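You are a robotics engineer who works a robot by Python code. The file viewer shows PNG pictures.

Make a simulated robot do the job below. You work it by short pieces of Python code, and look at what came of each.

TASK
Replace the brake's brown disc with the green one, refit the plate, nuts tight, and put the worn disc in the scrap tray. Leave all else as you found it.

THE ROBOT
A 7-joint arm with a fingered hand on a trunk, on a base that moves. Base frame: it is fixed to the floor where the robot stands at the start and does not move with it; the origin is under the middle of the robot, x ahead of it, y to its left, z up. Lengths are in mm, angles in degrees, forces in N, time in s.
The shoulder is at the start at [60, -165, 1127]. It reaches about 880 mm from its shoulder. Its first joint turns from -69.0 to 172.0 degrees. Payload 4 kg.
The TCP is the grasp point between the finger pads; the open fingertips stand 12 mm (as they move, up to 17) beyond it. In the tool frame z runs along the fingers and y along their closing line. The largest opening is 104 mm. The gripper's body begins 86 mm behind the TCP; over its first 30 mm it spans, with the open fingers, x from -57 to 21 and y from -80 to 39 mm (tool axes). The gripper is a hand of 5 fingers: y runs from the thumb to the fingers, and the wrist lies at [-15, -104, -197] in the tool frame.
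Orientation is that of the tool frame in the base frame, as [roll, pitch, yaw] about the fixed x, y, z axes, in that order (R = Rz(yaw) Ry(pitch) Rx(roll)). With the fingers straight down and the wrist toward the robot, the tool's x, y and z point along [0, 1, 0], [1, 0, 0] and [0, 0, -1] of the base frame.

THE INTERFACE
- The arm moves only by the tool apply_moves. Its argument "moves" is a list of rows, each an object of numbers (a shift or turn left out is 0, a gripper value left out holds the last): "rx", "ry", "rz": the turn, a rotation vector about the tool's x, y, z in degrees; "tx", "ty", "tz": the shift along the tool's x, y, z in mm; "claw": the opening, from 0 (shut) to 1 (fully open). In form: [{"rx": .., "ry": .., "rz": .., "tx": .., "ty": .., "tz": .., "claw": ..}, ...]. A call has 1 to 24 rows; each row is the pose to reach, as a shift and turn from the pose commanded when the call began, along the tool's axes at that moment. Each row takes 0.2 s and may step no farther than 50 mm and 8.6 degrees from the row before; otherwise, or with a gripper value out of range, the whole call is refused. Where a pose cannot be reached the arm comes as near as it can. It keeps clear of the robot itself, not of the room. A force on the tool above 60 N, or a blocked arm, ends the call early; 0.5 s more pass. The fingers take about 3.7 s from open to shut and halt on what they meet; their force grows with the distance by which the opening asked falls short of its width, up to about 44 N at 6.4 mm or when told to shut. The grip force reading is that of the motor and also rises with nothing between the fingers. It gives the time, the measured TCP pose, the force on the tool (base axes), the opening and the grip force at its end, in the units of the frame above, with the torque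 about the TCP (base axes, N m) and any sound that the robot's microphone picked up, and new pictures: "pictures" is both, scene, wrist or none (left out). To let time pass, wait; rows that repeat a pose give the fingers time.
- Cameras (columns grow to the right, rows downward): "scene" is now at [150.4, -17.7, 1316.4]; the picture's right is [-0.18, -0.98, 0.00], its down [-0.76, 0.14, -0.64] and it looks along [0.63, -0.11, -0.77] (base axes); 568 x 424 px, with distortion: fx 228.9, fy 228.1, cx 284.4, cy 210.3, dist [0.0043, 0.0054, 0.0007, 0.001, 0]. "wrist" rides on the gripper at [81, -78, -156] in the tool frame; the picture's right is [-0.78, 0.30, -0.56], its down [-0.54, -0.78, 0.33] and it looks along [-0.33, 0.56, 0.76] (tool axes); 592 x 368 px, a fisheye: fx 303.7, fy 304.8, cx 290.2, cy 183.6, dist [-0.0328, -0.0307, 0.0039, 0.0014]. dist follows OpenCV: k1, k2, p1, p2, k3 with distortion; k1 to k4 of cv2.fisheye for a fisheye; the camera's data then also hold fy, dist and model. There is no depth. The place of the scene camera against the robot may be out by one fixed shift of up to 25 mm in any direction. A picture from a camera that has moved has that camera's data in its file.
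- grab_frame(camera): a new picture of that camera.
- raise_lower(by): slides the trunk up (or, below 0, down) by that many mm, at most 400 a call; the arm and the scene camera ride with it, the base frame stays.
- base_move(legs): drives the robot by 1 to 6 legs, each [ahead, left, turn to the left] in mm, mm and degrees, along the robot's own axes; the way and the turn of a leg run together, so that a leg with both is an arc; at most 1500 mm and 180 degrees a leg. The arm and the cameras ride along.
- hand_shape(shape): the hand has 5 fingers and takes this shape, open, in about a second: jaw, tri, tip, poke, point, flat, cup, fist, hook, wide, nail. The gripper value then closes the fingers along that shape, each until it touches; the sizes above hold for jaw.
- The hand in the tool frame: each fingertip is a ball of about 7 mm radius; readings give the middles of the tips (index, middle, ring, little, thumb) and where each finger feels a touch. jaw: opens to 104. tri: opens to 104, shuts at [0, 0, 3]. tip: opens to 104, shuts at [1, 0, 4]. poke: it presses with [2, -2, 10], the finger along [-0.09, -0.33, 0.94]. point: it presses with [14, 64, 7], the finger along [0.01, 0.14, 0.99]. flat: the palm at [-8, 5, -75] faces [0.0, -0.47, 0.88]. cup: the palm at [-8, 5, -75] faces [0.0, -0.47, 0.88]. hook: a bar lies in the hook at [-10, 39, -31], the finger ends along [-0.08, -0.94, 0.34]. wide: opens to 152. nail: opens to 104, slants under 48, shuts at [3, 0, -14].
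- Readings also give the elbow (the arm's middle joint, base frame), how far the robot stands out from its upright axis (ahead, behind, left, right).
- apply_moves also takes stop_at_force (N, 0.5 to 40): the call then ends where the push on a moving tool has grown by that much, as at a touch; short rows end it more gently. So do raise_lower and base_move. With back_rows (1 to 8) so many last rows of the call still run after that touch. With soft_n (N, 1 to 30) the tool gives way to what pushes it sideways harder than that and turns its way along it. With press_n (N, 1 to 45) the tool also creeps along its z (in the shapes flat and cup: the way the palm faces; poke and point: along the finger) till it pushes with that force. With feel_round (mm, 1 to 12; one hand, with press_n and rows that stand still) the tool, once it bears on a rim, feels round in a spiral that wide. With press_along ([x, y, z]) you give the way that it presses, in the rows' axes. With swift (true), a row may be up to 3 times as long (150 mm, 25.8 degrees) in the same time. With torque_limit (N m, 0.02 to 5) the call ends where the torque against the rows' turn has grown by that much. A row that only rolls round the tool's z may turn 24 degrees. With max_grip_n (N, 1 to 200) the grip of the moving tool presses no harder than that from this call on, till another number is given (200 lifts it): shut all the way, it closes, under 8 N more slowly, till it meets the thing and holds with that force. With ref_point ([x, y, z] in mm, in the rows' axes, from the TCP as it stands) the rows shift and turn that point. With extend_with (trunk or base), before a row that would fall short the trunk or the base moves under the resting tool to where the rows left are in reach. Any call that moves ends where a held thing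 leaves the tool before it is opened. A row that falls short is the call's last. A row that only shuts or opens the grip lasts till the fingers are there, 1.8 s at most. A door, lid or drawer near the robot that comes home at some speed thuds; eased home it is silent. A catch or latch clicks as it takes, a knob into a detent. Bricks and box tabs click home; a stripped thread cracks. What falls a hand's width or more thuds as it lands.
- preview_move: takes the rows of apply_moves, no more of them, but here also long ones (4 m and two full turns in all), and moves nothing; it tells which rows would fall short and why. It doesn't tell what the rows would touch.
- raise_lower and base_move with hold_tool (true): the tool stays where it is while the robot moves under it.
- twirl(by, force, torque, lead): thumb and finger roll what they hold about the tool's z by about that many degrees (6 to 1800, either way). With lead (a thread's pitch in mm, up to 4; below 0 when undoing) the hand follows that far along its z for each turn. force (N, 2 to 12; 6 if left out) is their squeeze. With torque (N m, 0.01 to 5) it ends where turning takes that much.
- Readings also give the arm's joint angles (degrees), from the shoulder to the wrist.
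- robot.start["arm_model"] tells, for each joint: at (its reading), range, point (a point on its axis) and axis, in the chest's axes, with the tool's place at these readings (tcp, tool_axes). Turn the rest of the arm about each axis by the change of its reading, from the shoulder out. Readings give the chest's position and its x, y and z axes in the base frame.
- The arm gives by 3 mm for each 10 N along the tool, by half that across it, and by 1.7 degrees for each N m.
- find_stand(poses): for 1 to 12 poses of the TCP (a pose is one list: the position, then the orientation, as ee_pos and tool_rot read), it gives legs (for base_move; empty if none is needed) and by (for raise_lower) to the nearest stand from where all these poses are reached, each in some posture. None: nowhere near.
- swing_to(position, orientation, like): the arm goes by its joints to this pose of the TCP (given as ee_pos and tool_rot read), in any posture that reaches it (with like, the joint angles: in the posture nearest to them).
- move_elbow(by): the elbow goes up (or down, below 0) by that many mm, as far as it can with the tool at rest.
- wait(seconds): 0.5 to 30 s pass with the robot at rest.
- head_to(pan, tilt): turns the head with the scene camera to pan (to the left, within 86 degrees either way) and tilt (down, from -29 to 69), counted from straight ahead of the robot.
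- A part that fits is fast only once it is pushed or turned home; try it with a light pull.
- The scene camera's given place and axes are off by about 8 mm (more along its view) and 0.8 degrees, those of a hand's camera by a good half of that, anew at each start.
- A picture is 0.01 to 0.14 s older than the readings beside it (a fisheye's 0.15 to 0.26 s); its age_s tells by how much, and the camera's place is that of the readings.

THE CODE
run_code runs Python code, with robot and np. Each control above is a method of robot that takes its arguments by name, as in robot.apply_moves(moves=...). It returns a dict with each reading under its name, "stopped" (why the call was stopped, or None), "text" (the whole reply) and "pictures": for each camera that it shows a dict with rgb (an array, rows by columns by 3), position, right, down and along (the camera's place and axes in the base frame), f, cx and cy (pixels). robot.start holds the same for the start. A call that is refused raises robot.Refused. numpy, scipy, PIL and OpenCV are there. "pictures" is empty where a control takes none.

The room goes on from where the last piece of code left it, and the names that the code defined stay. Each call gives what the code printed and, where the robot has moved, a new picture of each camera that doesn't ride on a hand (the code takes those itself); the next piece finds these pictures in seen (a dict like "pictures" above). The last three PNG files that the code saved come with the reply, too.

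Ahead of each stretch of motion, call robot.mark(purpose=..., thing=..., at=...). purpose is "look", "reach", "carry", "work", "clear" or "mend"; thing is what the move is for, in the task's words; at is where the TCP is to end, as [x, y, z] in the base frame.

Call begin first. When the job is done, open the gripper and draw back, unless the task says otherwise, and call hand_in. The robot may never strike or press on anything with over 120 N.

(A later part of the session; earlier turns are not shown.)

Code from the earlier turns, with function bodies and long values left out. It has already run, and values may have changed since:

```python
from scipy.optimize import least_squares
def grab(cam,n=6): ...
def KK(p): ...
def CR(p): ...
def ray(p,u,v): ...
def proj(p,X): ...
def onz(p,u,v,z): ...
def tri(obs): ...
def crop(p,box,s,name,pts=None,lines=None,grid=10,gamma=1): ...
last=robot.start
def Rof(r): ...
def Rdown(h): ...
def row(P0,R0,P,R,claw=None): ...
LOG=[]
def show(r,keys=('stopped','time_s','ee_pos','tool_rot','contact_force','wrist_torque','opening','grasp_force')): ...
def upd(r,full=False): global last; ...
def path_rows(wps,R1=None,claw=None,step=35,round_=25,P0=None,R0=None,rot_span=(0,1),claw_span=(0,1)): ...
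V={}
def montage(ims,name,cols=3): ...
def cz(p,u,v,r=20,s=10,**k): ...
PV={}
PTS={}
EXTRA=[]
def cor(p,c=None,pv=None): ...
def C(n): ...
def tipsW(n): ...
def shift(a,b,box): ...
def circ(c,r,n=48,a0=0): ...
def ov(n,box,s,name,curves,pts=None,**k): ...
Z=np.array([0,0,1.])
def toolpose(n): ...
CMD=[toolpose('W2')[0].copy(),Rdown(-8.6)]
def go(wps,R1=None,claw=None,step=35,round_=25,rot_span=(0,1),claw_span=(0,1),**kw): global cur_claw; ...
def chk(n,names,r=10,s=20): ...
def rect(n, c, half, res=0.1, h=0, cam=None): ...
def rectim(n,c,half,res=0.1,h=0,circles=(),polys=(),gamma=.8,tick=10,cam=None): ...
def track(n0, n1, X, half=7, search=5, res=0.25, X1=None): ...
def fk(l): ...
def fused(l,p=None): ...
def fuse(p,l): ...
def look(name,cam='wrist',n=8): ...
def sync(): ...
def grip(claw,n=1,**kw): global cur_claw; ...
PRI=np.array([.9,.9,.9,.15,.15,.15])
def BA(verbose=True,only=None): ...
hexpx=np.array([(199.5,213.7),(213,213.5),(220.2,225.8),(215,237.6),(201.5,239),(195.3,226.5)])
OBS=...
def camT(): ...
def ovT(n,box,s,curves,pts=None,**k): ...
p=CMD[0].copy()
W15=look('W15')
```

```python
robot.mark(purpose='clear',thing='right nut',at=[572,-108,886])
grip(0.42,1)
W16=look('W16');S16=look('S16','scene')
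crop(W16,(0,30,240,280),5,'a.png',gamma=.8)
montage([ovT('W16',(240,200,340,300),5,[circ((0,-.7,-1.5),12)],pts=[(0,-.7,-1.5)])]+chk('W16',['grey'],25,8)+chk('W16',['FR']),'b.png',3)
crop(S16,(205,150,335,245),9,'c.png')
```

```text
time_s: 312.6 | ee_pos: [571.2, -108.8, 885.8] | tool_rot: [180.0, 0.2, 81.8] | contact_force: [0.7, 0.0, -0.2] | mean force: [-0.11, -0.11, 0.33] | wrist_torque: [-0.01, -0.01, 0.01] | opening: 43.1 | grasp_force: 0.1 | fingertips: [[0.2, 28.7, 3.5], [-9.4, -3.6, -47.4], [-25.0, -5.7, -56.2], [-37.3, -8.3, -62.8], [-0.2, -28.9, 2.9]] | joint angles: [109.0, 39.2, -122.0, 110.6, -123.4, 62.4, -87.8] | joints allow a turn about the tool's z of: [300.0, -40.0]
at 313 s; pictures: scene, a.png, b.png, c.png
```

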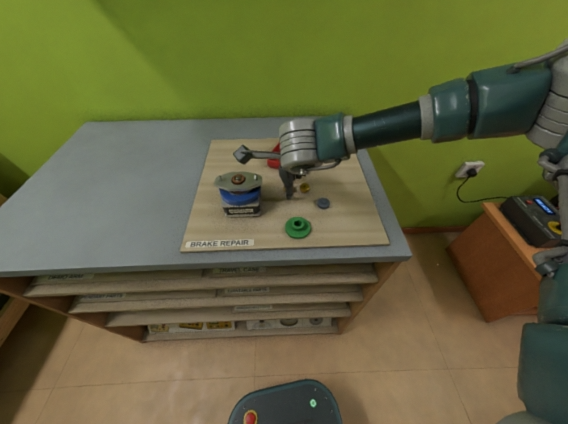

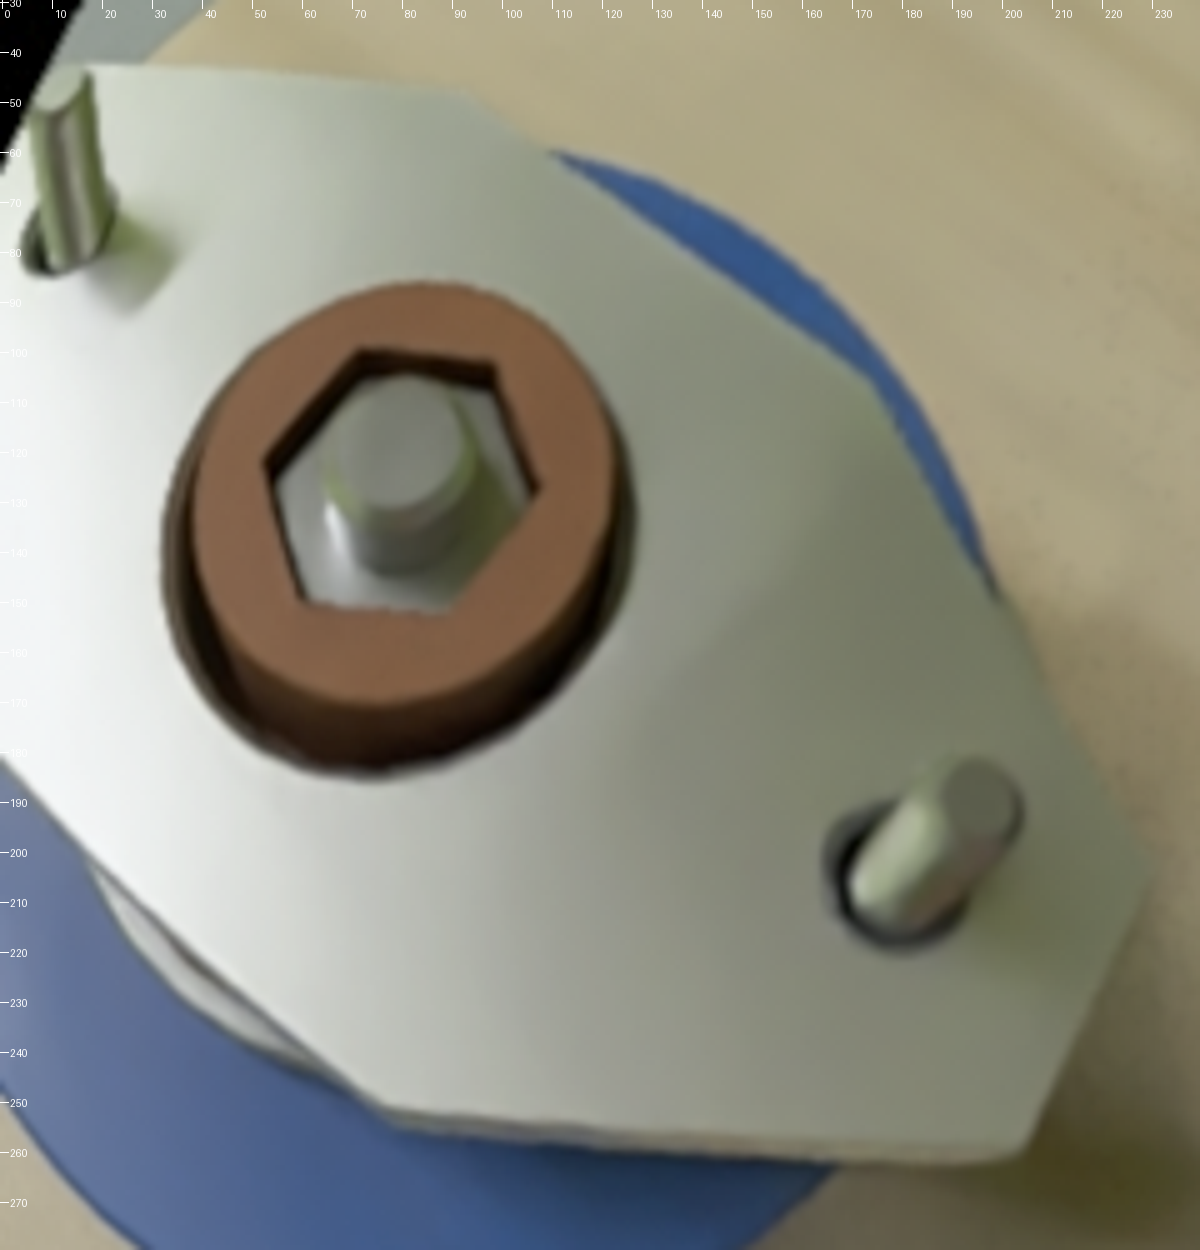

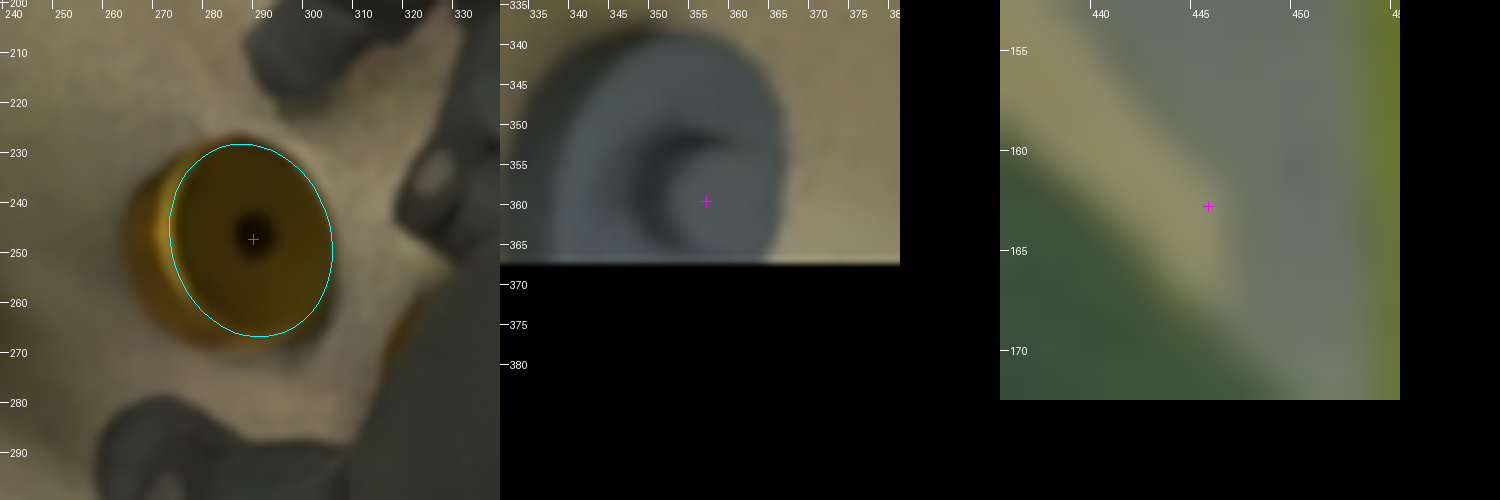

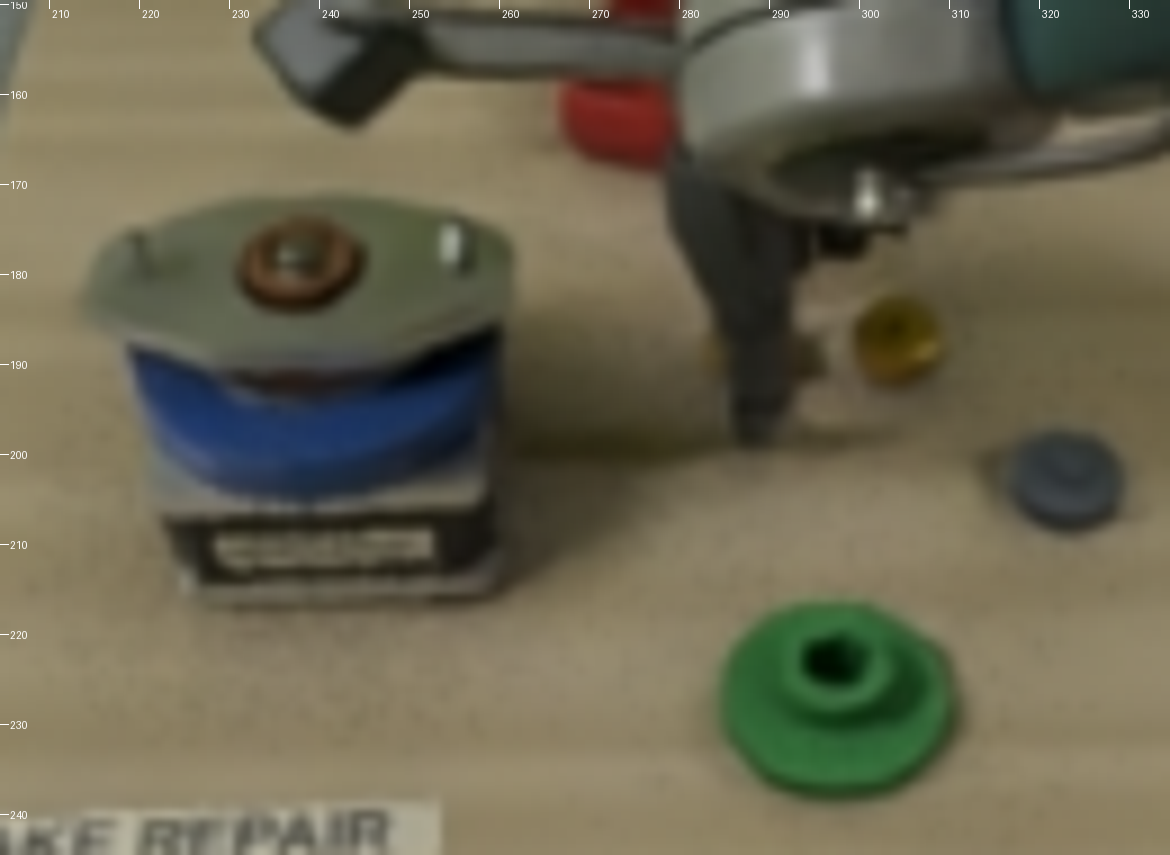

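```python
hex16=np.array([(71.3,99),(98.5,102),(107.7,127),(89.8,152),(59.8,149.7),(52,122.2)])
for i in range(6): OBS+=[('W10','h%d'%i,*hexpx[i],.7),('W16','h%d'%i,*hex16[i],.6)]
OBS+=[('W16','grey',358.3,359.7,.7),('W16','FR',447,162.5,.9),('W16','pLf',92.5,48,1.5),('W16','pRf',174,106,1.5),('W16','pRn',204.5,259,1.5),
('W16','studL',10.7,46,1.),('W10','studL',161.5,190.3,.6),('W16','studR',195.3,190.3,.6),('W9','studR',64.7,108.5,.8),('W6','studR',68.3,133.8,.8),('W10','studR',261.6,250.6,.8),
('W16','holeL',13.5,74,1.2),('W10','holeL',158.3,195.7,.6)]
EXTRA+=[lambda P:(np.mean([P['h%d'%i] for i in range(6)],0)-P['hub'])/.1,lambda P:[(P['h%d'%i][2]-P['hub'][2])/.1 for i in range(6)],
 lambda P:np.r_[(P['studL']-P['nutL'])[:2]/.3,(P['studR']-P['nutR'])[:2]/.3,(P['studL'][2]-P['studR'][2])/.2,(P['holeL'][2]-P['pLf'][2])/.2,((P['studL']+P['studR'])/2-P['hub'])[:2]/.3]]
BA()
print(PV['W16'])
H=np.array([PTS['h%d'%i] for i in range(6)]);d=H-H.mean(0)
print('hex corner radius',np.linalg.norm(d,axis=1),'angles mod 60',np.degrees(np.arctan2(d[:,1],d[:,0]))%60)
a=PTS['studL']-PTS['studR'];print('stud line',np.degrees(np.arctan2(a[1],a[0]))-90,np.linalg.norm(a))
c=PTS['hub'].copy();c[2]=PTS['pLf'][2]
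rectim('W16',c,62,.11,-8.1).save('a.png')
# plate thickness from W9
c9=C('W9');print([ (k,proj(c9,PTS['pRn']-k*Z)) for k in (0,4,5,6,7,8)])
```

```text
cost 42.741772467818855 W [-0.99 -4.05  6.   -0.09  0.05 -0.48] S [ 1.29  2.17 10.94 -0.33  0.33  0.56]
FL [854.62  94.41 869.34] +- [1.84 1.24 0.69]
FR [ 785.84 -359.37  869.38] +- [1.71 1.81 0.68]
NL [439.63 157.4  869.34] +- [0.92 0.77 0.55]
NR [ 370.77 -296.45  869.39] +- [1.17 1.7  0.69]
grey [ 507.73 -184.42  884.59] +- [0.75 1.6  1.76]
h0 [554.54  17.57 955.98] +- [0.67 0.6  0.87]
h1 [558.2    8.59 955.98] +- [0.67 0.59 0.87]
h2 [552.28   1.2  955.99] +- [0.66 0.59 0.87]
h3 [542.85   2.2  955.98] +- [0.64 0.58 0.87]
h4 [538.91  11.16 955.98] +- [0.65 0.59 0.87]
h5 [544.87  18.52 956.  ] +- [0.66 0.6  0.87]
holeL [554.49  48.93 951.99] +- [0.75 0.69 0.94]
hub [548.54   9.88 955.98] +- [0.63 0.56 0.87]
nutL [554.06  48.59 968.46] +- [0.67 0.62 0.89]
nutR [542.59 -29.22 968.35] +- [0.64 0.58 0.88]
pLf [579.19  26.15 951.98] +- [0.75 0.68 0.93]
pRf [573.51 -14.14 952.02] +- [0.73 0.62 0.94]
pRn [530.79 -41.69 951.93] +- [0.63 0.6  0.94]
studL [554.09  48.78 966.59] +- [0.68 0.63 0.89]
studR [542.58 -29.29 966.6 ] +- [0.64 0.58 0.89]
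res ('W0', 0, array([-0.03,  1.73]))
res ('W0', 4, array([1.28, 0.24]))
res ('W1', 4, array([ 1.48, -0.86]))
res ('W10', 'pRf', array([-1.19, -0.39]))
res ('W16', 'pLf', array([ 1.05, -0.94]))
res ('W16', 'pRf', array([ 1.71, -1.04]))
res ('W16', 'pRn', array([ 1.81, -0.76]))
res ('W16', 'holeL', array([ 1.48, -0.94]))
res ('W2', 0, array([-1.42,  0.3 ]))
res ('W2', 4, array([-0.23, -1.66]))
[-0.64 -0.31 -0.97 -0.01  0.02  0.1 ]
hex corner radius [9.72 9.67 9.41 9.6  9.78 9.42] angles mod 60 [52.38 52.36 52.97 53.11 52.42 53.36]
stud line -8.384077007757114 78.9167042659358
[(0, array([[ 82.4 , 191.29]])), (4, array([[ 83.19, 195.79]])), (5, array([[ 83.38, 196.86]])), (6, array([[ 83.56, 197.9 ]])), (7, array([[ 83.75, 198.92]])), (8, array([[ 83.93, 199.92]]))]
at 313 s; pictures: a.png
```

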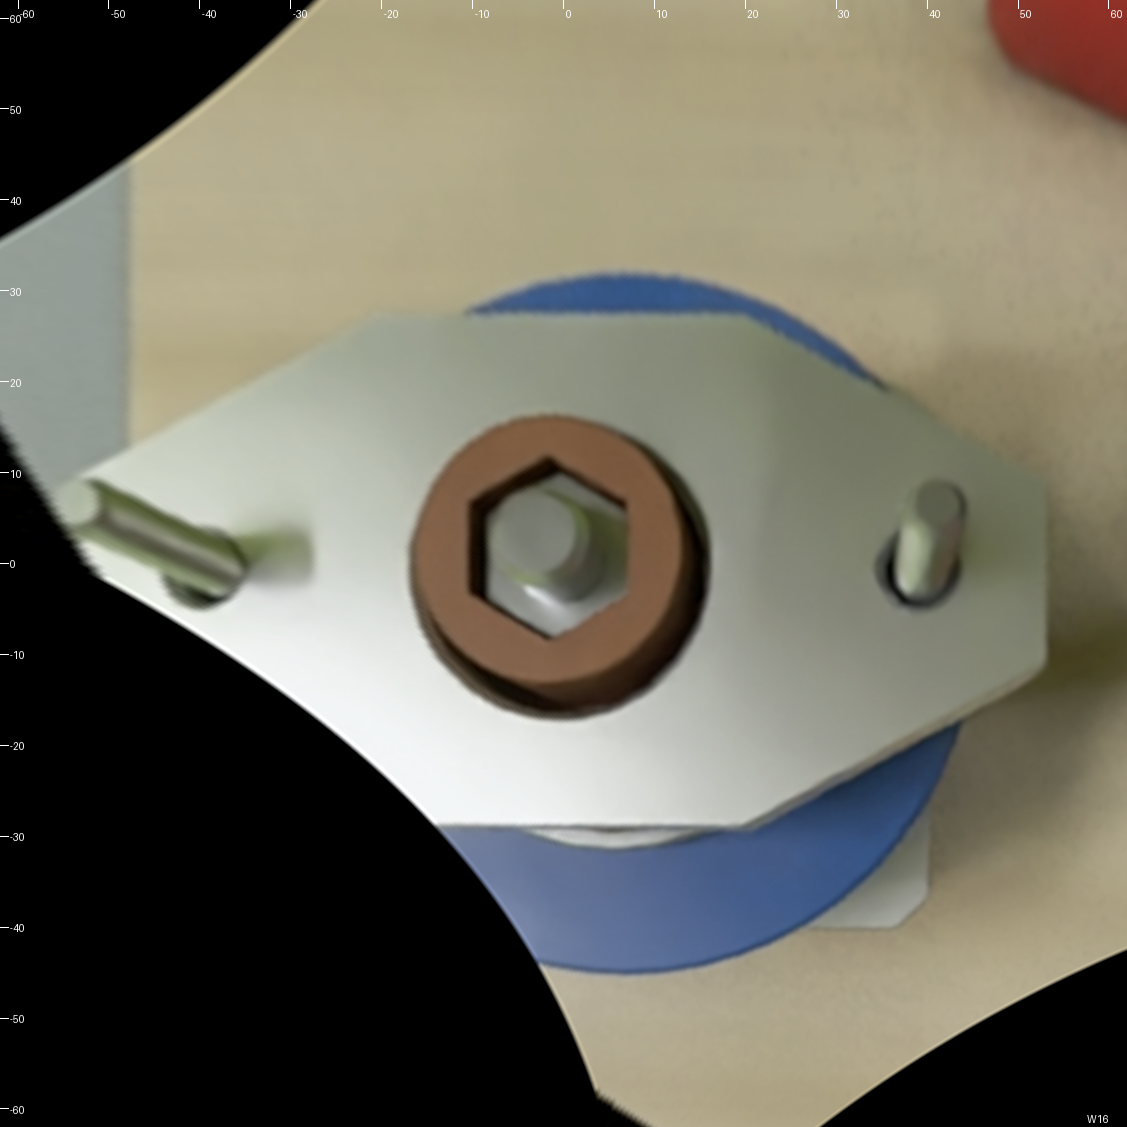

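```python
sync()
HB=-8.35
hub=PTS['hub'].copy()
robot.mark(purpose='reach',thing='plate',at=[548.5,10,952])
go([[572,-108,985],[550,-15,1020],[hub[0],hub[1],1003]],Rdown(HB),claw=0.8,step=35,round_=40,claw_span=(.2,1))
upd(robot.hand_shape(shape='tri'));cur_claw=1.0
W17=look('W17');S17=look('S17','scene')
crop(W17,(0,0,592,368),2.2,'a.png',grid=50,pts=proj(C('W17'),list(PTS.values())))
print(fused(last)[0])
crop(S17,(205,140,335,245),9,'c.png')
```

```text
time_s: 314.8 | ee_pos: [547.0, 8.6, 1001.9] | tool_rot: [179.9, 0.0, 81.7] | contact_force: [0.0, 0.0, 0.4] | wrist_torque: [0.05, 0.03, 0.01] | opening: 81.4 | grasp_force: 0.0 | fingertips: [[0.3, 47.8, 3.8], [-9.4, -3.6, -47.4], [-24.9, -7.2, -55.7], [-36.2, -8.2, -61.4], [0.4, -49.5, 3.0]] | joint angles: [119.2, 23.9, -111.2, 107.4, -105.1, 74.4, -85.7] | joints allow a turn about the tool's z of: [290.0, -60.0]
   reading - aim [-1.54 -1.28 -1.1 ]
time_s: 315.6 | ee_pos: [546.5, 11.0, 1002.7] | tool_rot: [179.9, 0.0, 81.7] | contact_force: [0.6, 0.4, 0.4] | wrist_torque: [0.0, 0.01, 0.01] | opening: 100.6 | grasp_force: 0.0 | fingertips: [[8.2, 58.2, 3.2], [-8.2, 53.7, 3.4], [-24.9, -7.2, -55.7], [-36.2, -8.2, -61.4], [0.4, -58.6, 1.9]] | joint angles: [119.1, 23.8, -111.2, 107.3, -105.2, 74.3, -85.7]
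[ 547.43   10.96 1002.58]
at 316 s; pictures: scene, a.png, c.png
```

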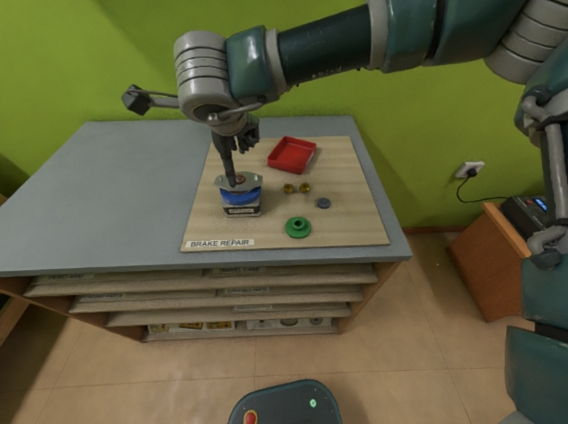

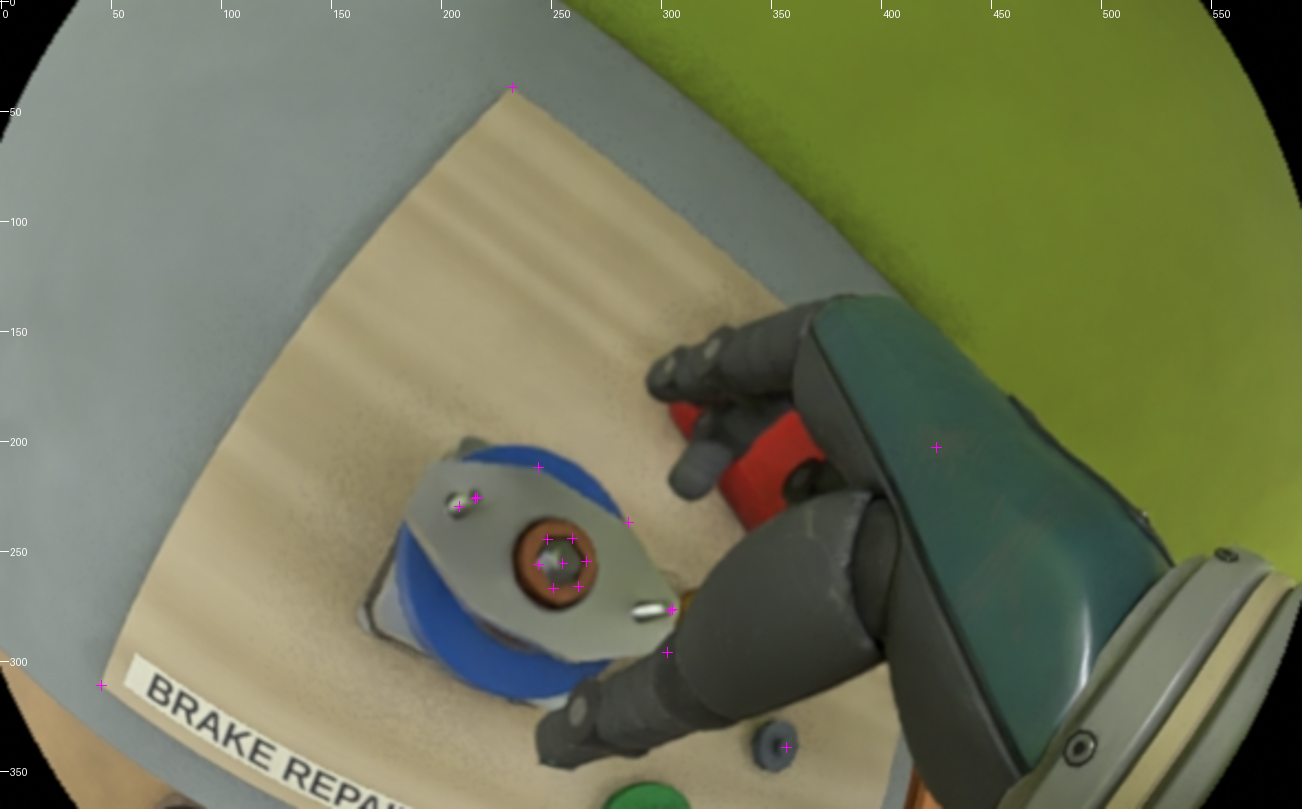

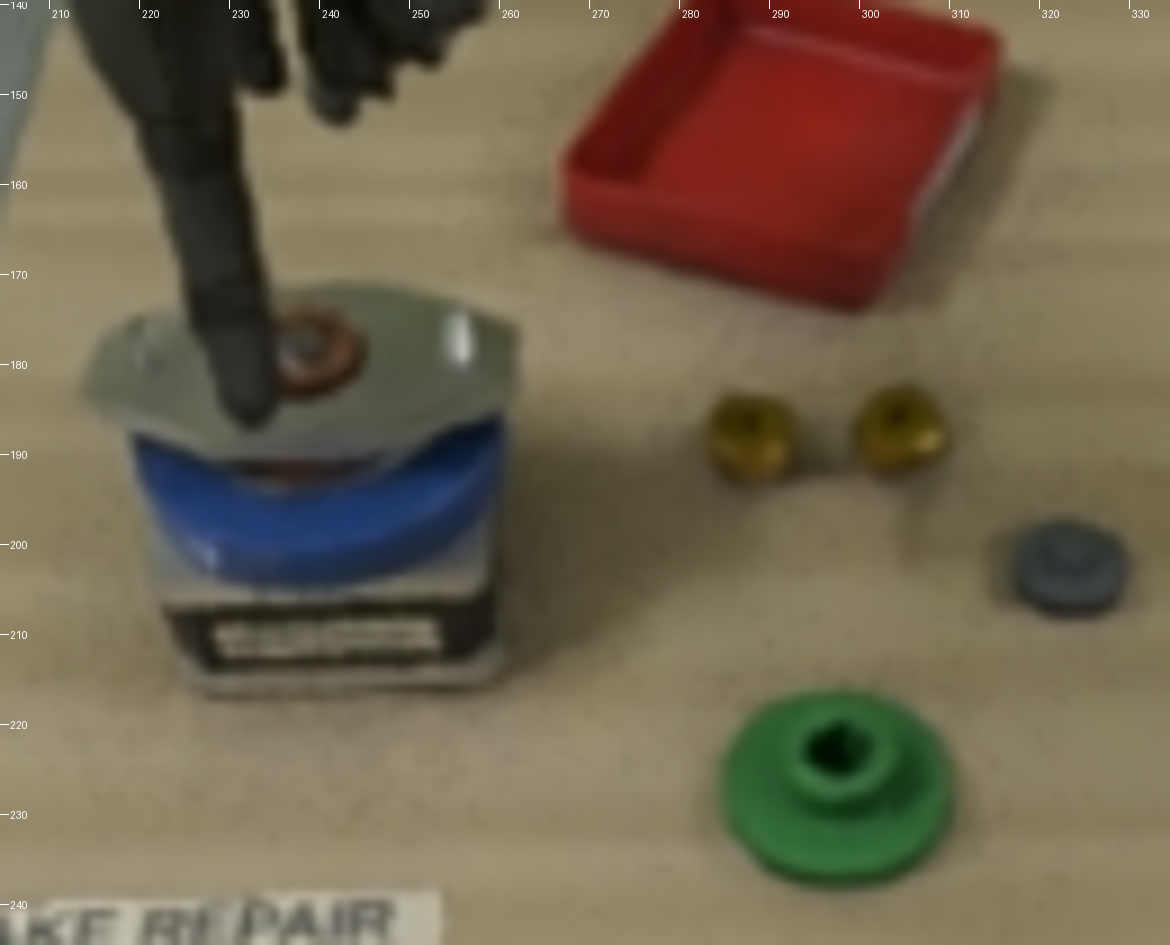

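```python
def localize(n,obs):
    # obs: list of (3D point, u, v, sigma)
    X=np.array([o[0] for o in obs]);uv=np.array([o[1:3] for o in obs]);s=np.array([o[3] for o in obs])
    f=lambda x:np.r_[((proj(cor(V[n],None,x),X)-uv)/s[:,None]).ravel(),x/PRI]
    r=least_squares(f,np.zeros(6),loss='soft_l1');PV[n]=r.x
    print(n,'pv',r.x,'res',(proj(C(n),X)-uv).ravel(),'tool',toolpose(n)[0])
def autoloc(n,refs):
    obs=[]
    for ref,X,half in refs:
        X=PTS[X] if isinstance(X,str) else X
        q=proj(C(n),X)[0]
        if not(8<q[0]<584 and 8<q[1]<360): continue
        uv,d,sc=track(ref,n,X,half,6,.2);print('  ',X,d,sc)
        if sc>.85: obs.append((X,*uv,.6))
    localize(n,obs)
autoloc('W17',[('W10','hub',16),('W10','NL',12),('W10','FL',20)])
CMD[0]=toolpose('W17')[0].copy()
robot.mark(purpose='reach',thing='plate',at=[548.5,10,952])
go([hub[0]+.3,hub[1]+.2,951.6],claw=0.69,step=12,claw_span=(0,.7),stop_at_force=5)
W18=look('W18');S18=look('S18','scene')
def platepoly(c,h,z=None):
    a=np.array([np.cos(np.radians(h)),np.sin(np.radians(h)),0]);b=np.array([-a[1],a[0],0])
    return np.array([np.array(c)+a*u+b*v for u,v in [(28,20.5),(10.3,53.3),(-10.3,53.3),(-28,20.5),(-28,-20.5),(-10.3,-53.3),(10.3,-53.3),(28,-20.5),(28,20.5)]])
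pc=np.array([hub[0],hub[1],952.])
autoloc('W18',[('W10','hub',14),('W10','NL',12),('W10','FL',20)])
ov('W18',(190,160,370,340),6,'a.png',[platepoly(pc,HB)],pts=tipsW('W18')[[0,1,4]])
ov('S18',(205,140,280,225),10,'b.png',[platepoly(pc,HB)],pts=tipsW('S18')[[0,1,4]])
```

```text
[548.54   9.88 955.98] [0.6 1.6 0. ] 0.877
   [439.63 157.4  869.34] [-0.4  0.4  0. ] 0.986
   [854.62  94.41 869.34] [-1.   0.8  0. ] 0.986
W17 pv [-0.25 -0.62  0.44 -0.02 -0.04 -0.07] res [ 0.52  0.91 -0.08 -0.55 -0.19 -0.21] tool [ 547.03    9.82 1002.92]
time_s: 318.2 | ee_pos: [550.1, 10.0, 950.5] | tool_rot: [179.9, 0.0, 81.7] | contact_force: [0.2, -0.3, 0.6] | wrist_torque: [-0.03, 0.02, -0.01] | opening: 72.1 | grasp_force: 0.1 | fingertips: [[9.1, 42.9, 4.7], [-8.6, 40.7, 4.6], [-24.9, -7.2, -55.7], [-36.4, -7.3, -61.9], [0.0, -42.4, 2.6]] | joint angles: [114.6, 22.6, -115.0, 108.0, -111.5, 71.3, -81.0] | joints allow a turn about the tool's z of: [300.0, -60.0]
   reading - aim [ 1.26 -0.08 -1.1 ]
   [548.54   9.88 955.98] [0.4 0.4 0. ] 0.722
   [439.63 157.4  869.34] [-0.4 -1.   0. ] 0.986
   [854.62  94.41 869.34] [-1.2 -0.6  0. ] 0.971
W18 pv [ 0.25  0.54  0.16  0.06 -0.04 -0.02] res [-0.16 -0.1   0.05 -0.04] tool [550.98  10.03 951.51]
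at 318 s; pictures: scene, a.png, b.png
```

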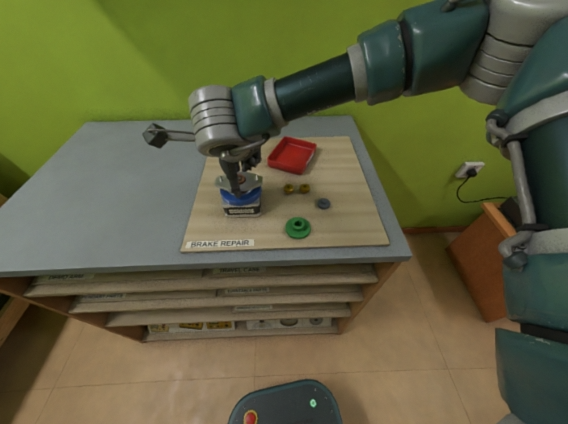

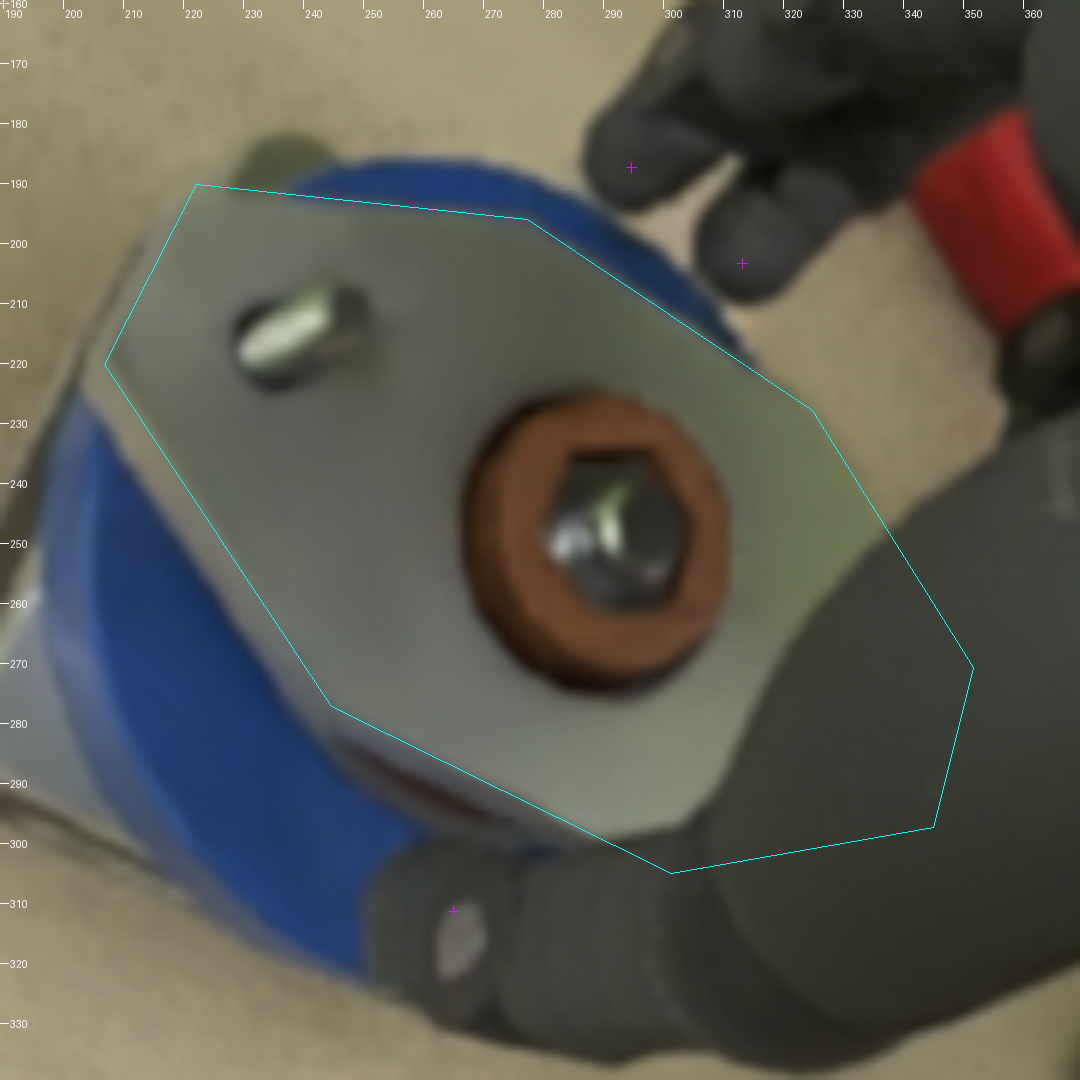

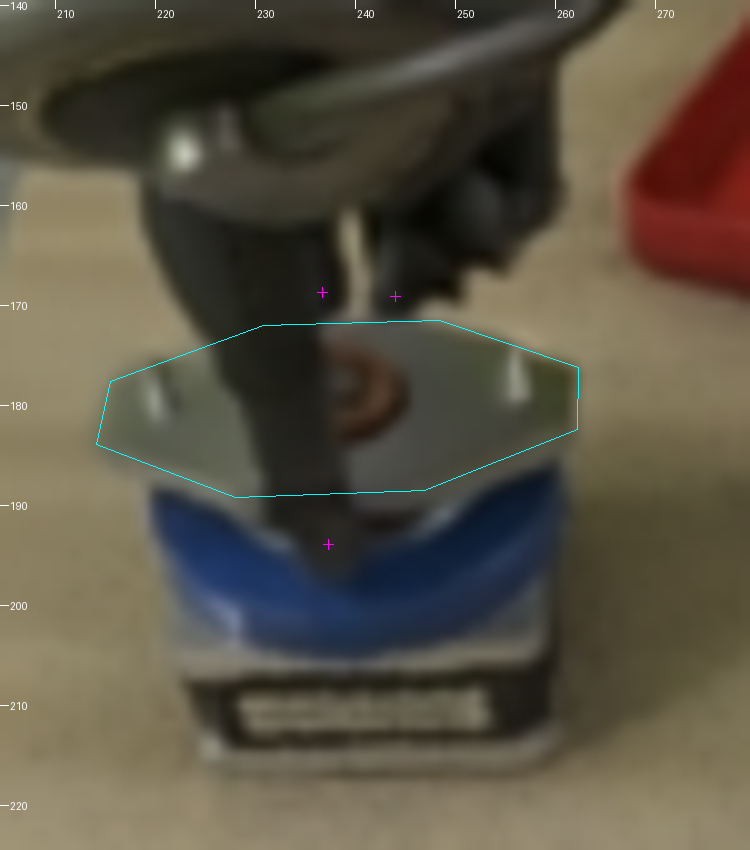

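```python
robot.mark(purpose='reach',thing='plate',at=[549,10,951.5])
upd(robot.apply_moves(moves=[dict(ty=-1.5,claw=.63),dict(ty=-1.5,claw=0),dict(ty=-1.5,claw=0)],max_grip_n=10));cur_claw=0
W19=look('W19')
autoloc('W19',[('W18','hub',12),('W10','NL',12),('W10','FL',20)])
ov('W19',(190,160,370,340),6,'a.png',[platepoly(pc,HB)],pts=tipsW('W19')[[0,1,4]])
n1=onz(C('W9'),294.3,253.3,885.5);n2=onz(C('W16'),290.3,246.7,885.5);print(n1,n2,onz(C('S17'),304.3,186,885.5),onz(C('S17'),287.8,186.6,885.5))
```

```text
time_s: 320.3 | ee_pos: [548.6, 9.8, 951.4] | tool_rot: [179.9, 0.0, 81.7] | contact_force: [1.1, -0.7, 1.6] | mean force: [0.97, -0.38, 0.8] | wrist_torque: [0.01, 0.0, 0.05] | opening: 50.2 | grasp_force: 10.3 | fingertips: [[8.7, 31.8, 3.7], [-8.9, 31.8, 4.7], [-25.5, -6.6, -62.7], [-36.2, -8.6, -68.1], [0.1, -34.0, 2.9]] | touch: [[7.9, 27.1, 4.6], [-7.4, 28.0, 4.6], -, -, [-0.6, -29.1, 4.3]] | joint angles: [114.6, 22.6, -114.9, 108.3, -111.5, 71.5, -80.7] | joints allow a turn about the tool's z of: [300.0, -60.0]
   [548.54   9.88 955.98] [-0. -1.  0.] 0.904
   [439.63 157.4  869.34] [-0.4 -0.6  0. ] 0.984
   [854.62  94.41 869.34] [-0.4 -0.4  0. ] 0.979
W19 pv [ 0.13  0.52 -0.33  0.04 -0.04 -0.02] res [-0.23 -0.02  0.04 -0.03  0.17 -0.04] tool [549.18  10.59 951.27]
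[ 564.77 -151.58  885.5 ] [ 570.69 -109.15  885.5 ] [ 565.34 -150.9   885.5 ] [ 571.31 -108.33  885.5 ]
at 320 s; pictures: scene, a.png
```

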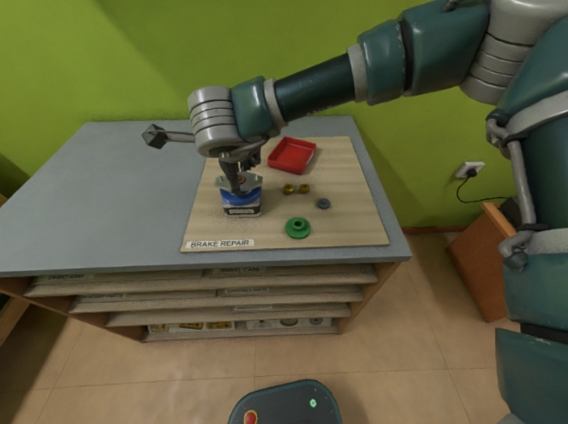

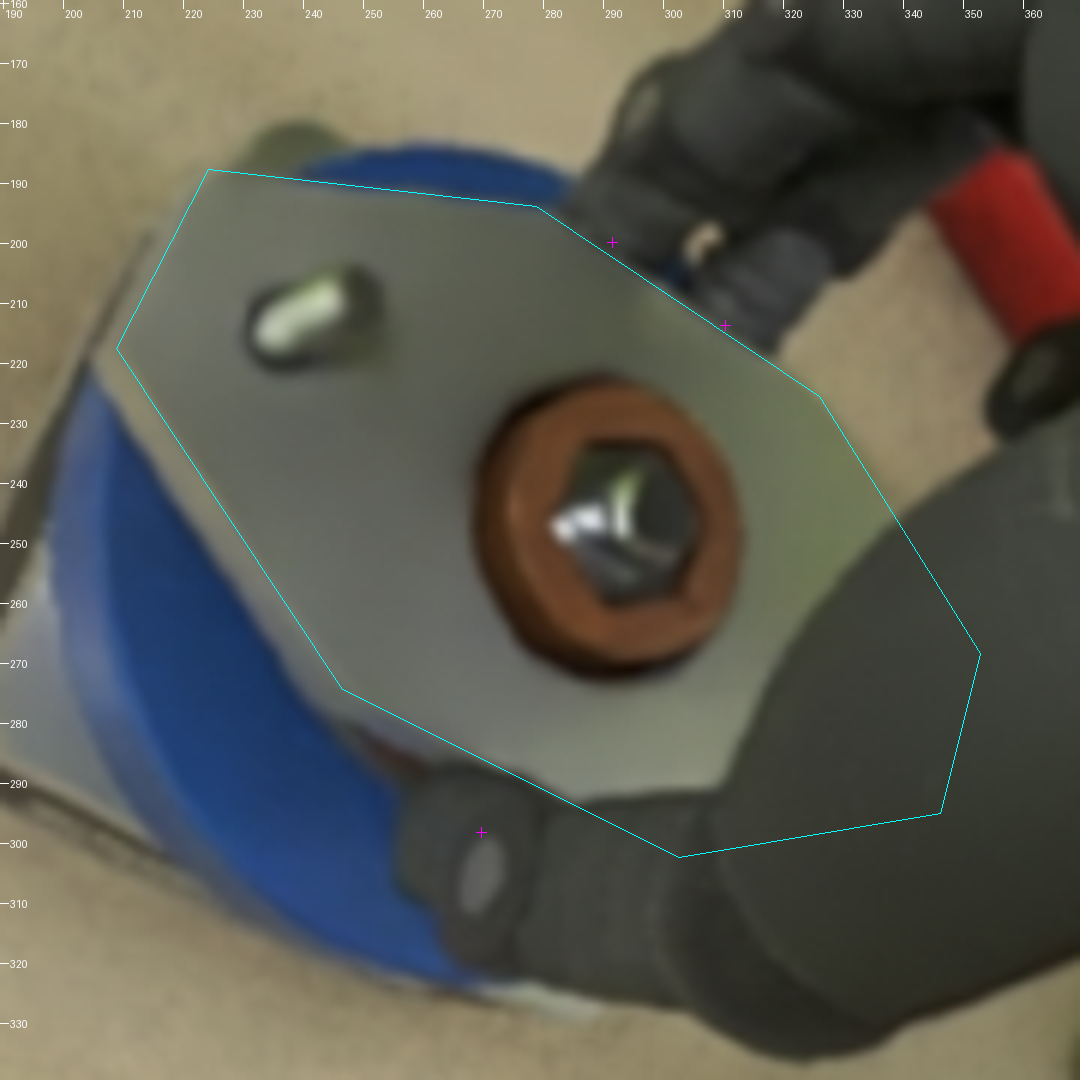

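```python
CMD[0]=toolpose('W19')[0].copy();PG=CMD[0].copy()
NM=(n1+n2)/2+[.3,.4,0]
robot.mark(purpose='carry',thing='plate',at=[NM[0],NM[1],893])
go(PG+[0,0,36],step=6,stop_at_force=8,max_grip_n=10)
W20=look('W20');S20=look('S20','scene')
P,R=toolpose('W19');PLT=(platepoly(pc,HB)-P)@R
ovT('W20',(170,150,370,350),5.5,[PLT]).save('a.png')
crop(S20,(205,140,280,225),10,'b.png')
print(fused(last)[0])
```

```text
time_s: 322.4 | ee_pos: [549.1, 10.8, 988.0] | tool_rot: [179.9, -0.1, 81.7] | contact_force: [-0.1, -0.3, -0.5] | wrist_torque: [0.0, -0.04, 0.01] | opening: 50.1 | grasp_force: 10.2 | fingertips: [[8.7, 31.8, 3.7], [-8.9, 31.8, 4.7], [-25.0, -5.3, -65.5], [-36.5, -5.6, -71.1], [0.1, -34.0, 2.9]] | touch: [[9.4, 26.6, 3.9], [-8.4, 27.1, 4.1], -, -, [0.6, -28.8, 3.0]] | joint angles: [117.7, 23.4, -112.4, 107.8, -107.1, 73.3, -84.0] | joints allow a turn about the tool's z of: [290.0, -60.0]
   reading - aim [-0.08  0.21  0.73]
[548.38  10.19 987.64]
at 322 s; pictures: scene, a.png, b.png
```

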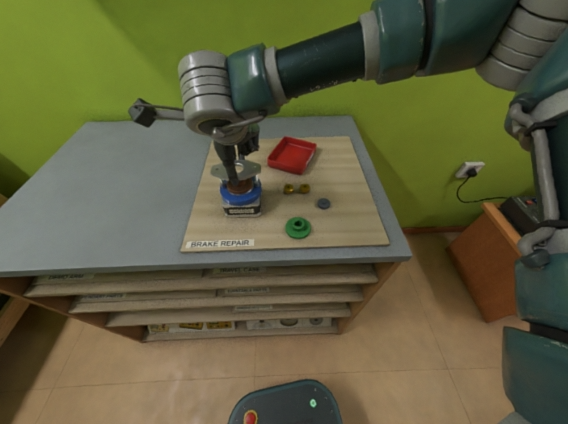

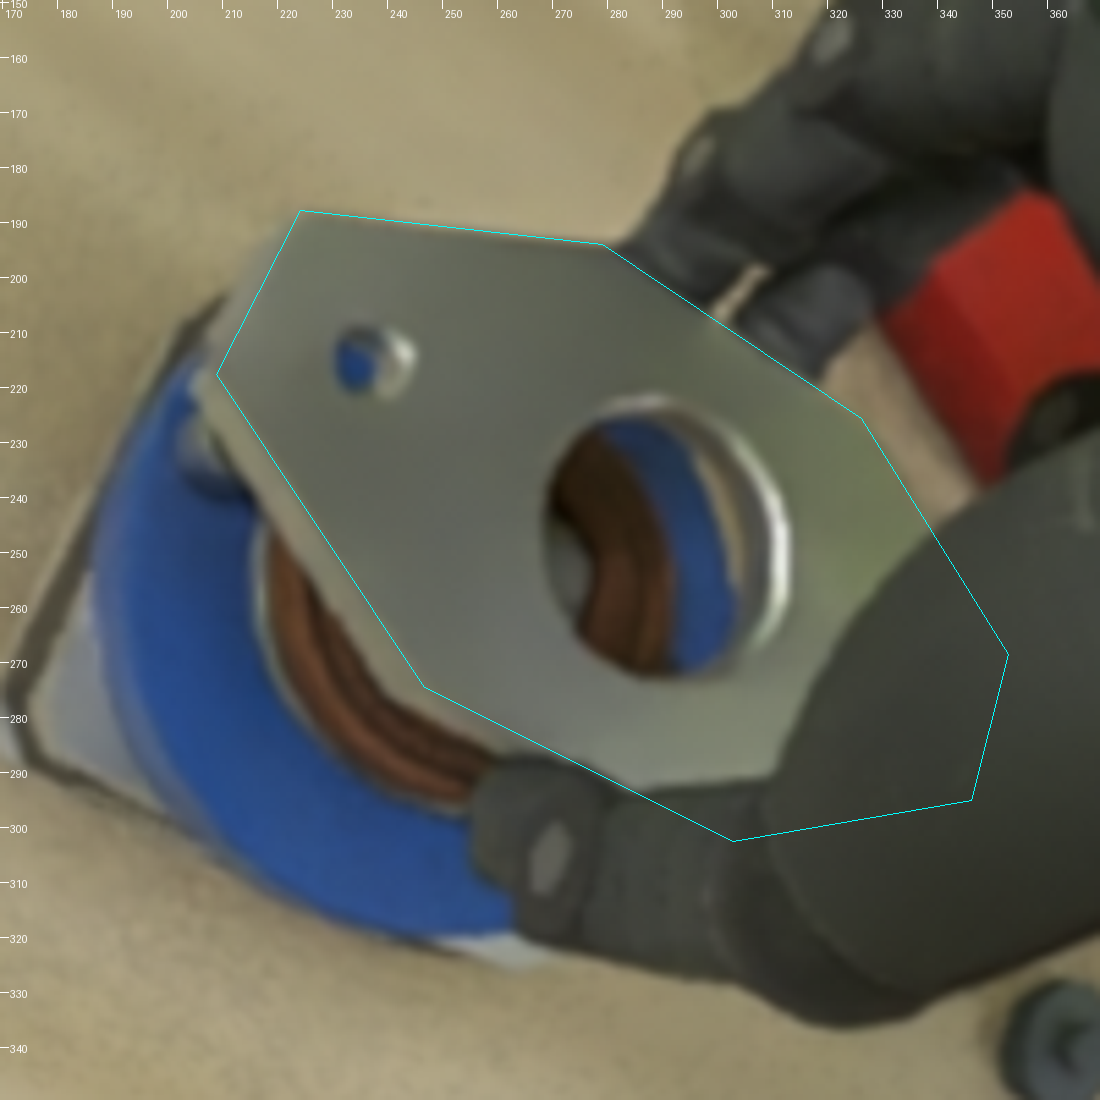

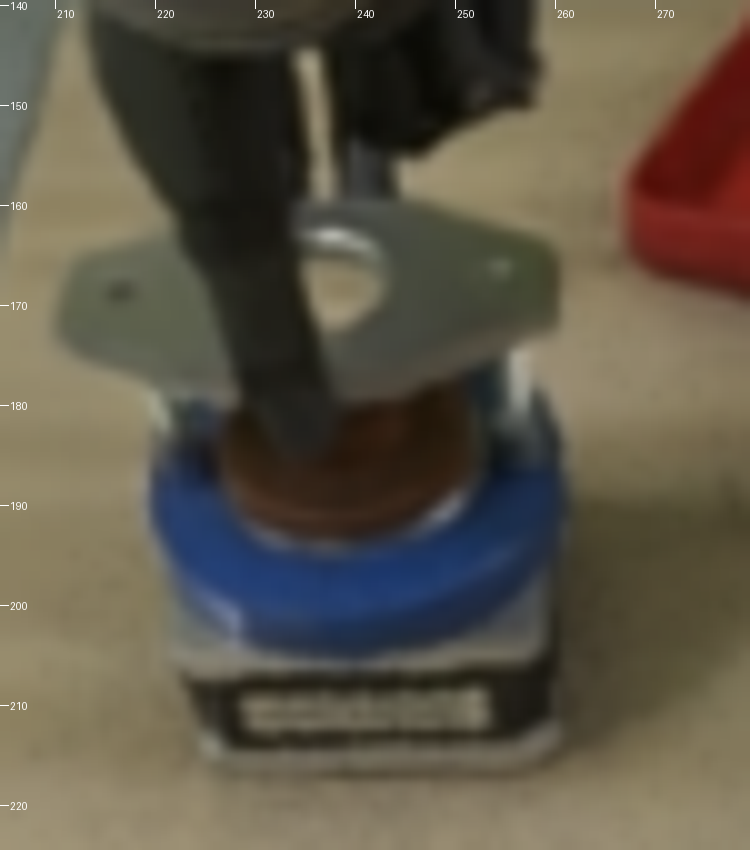

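```python
robot.mark(purpose='carry',thing='plate',at=[NM[0],NM[1],893])
go([[NM[0],NM[1],996],[NM[0]+.5,NM[1],903]],Rdown(HB),step=28,round_=30,max_grip_n=10)
go([NM[0]+.5,NM[1],889],step=3,stop_at_force=2.5,max_grip_n=10)
W21=look('W21');S21=look('S21','scene')
ovT('W21',(0,0,592,368),2.2,[PLT],grid=50).save('a.png')
crop(S21,(205,140,335,245),9,'b.png')
print(fused(last)[0])
```

```text
time_s: 324.7 | ee_pos: [567.5, -128.8, 902.6] | tool_rot: [179.9, 0.0, 81.7] | contact_force: [-0.2, 0.9, -1.0] | wrist_torque: [-0.03, -0.01, 0.05] | opening: 50.1 | grasp_force: 10.0 | fingertips: [[8.7, 31.8, 3.7], [-8.9, 31.8, 4.7], [-25.0, -5.3, -65.5], [-36.5, -5.6, -71.1], [-0.3, -35.5, 2.7]] | touch: [[8.5, 26.7, 4.3], [-8.2, 26.8, 4.6], -, -, [0.3, -29.3, 3.3]] | joint angles: [110.9, 43.4, -121.2, 112.3, -121.9, 62.7, -91.5] | joints allow a turn about the tool's z of: [300.0, -50.0]
   reading - aim [-1.03  1.16 -0.4 ]
time_s: 326.8 | ee_pos: [568.3, -130.2, 890.3] | tool_rot: [179.9, 0.0, 81.7] | contact_force: [-0.7, -0.5, 0.6] | wrist_torque: [0.04, 0.0, -0.01] | opening: 50.1 | grasp_force: 10.5 | fingertips: [[8.9, 30.5, 4.6], [-8.9, 30.8, 4.2], [-25.0, -5.3, -65.5], [-36.5, -5.6, -71.1], [-0.3, -35.5, 2.7]] | touch: [[9.4, 26.9, 4.7], [-8.7, 27.7, 4.2], -, -, [0.7, -28.9, 2.8]] | joint angles: [110.5, 42.8, -122.7, 111.9, -123.1, 61.5, -90.3] | joints allow a turn about the tool's z of: [300.0, -40.0] | stopped in row 6: the force on the tool changed by as much as was asked; the commanded pose now lies on the row's line, as far along as the tool got
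[ 568.09 -129.65  891.36]
at 327 s; pictures: scene, a.png, b.png
```

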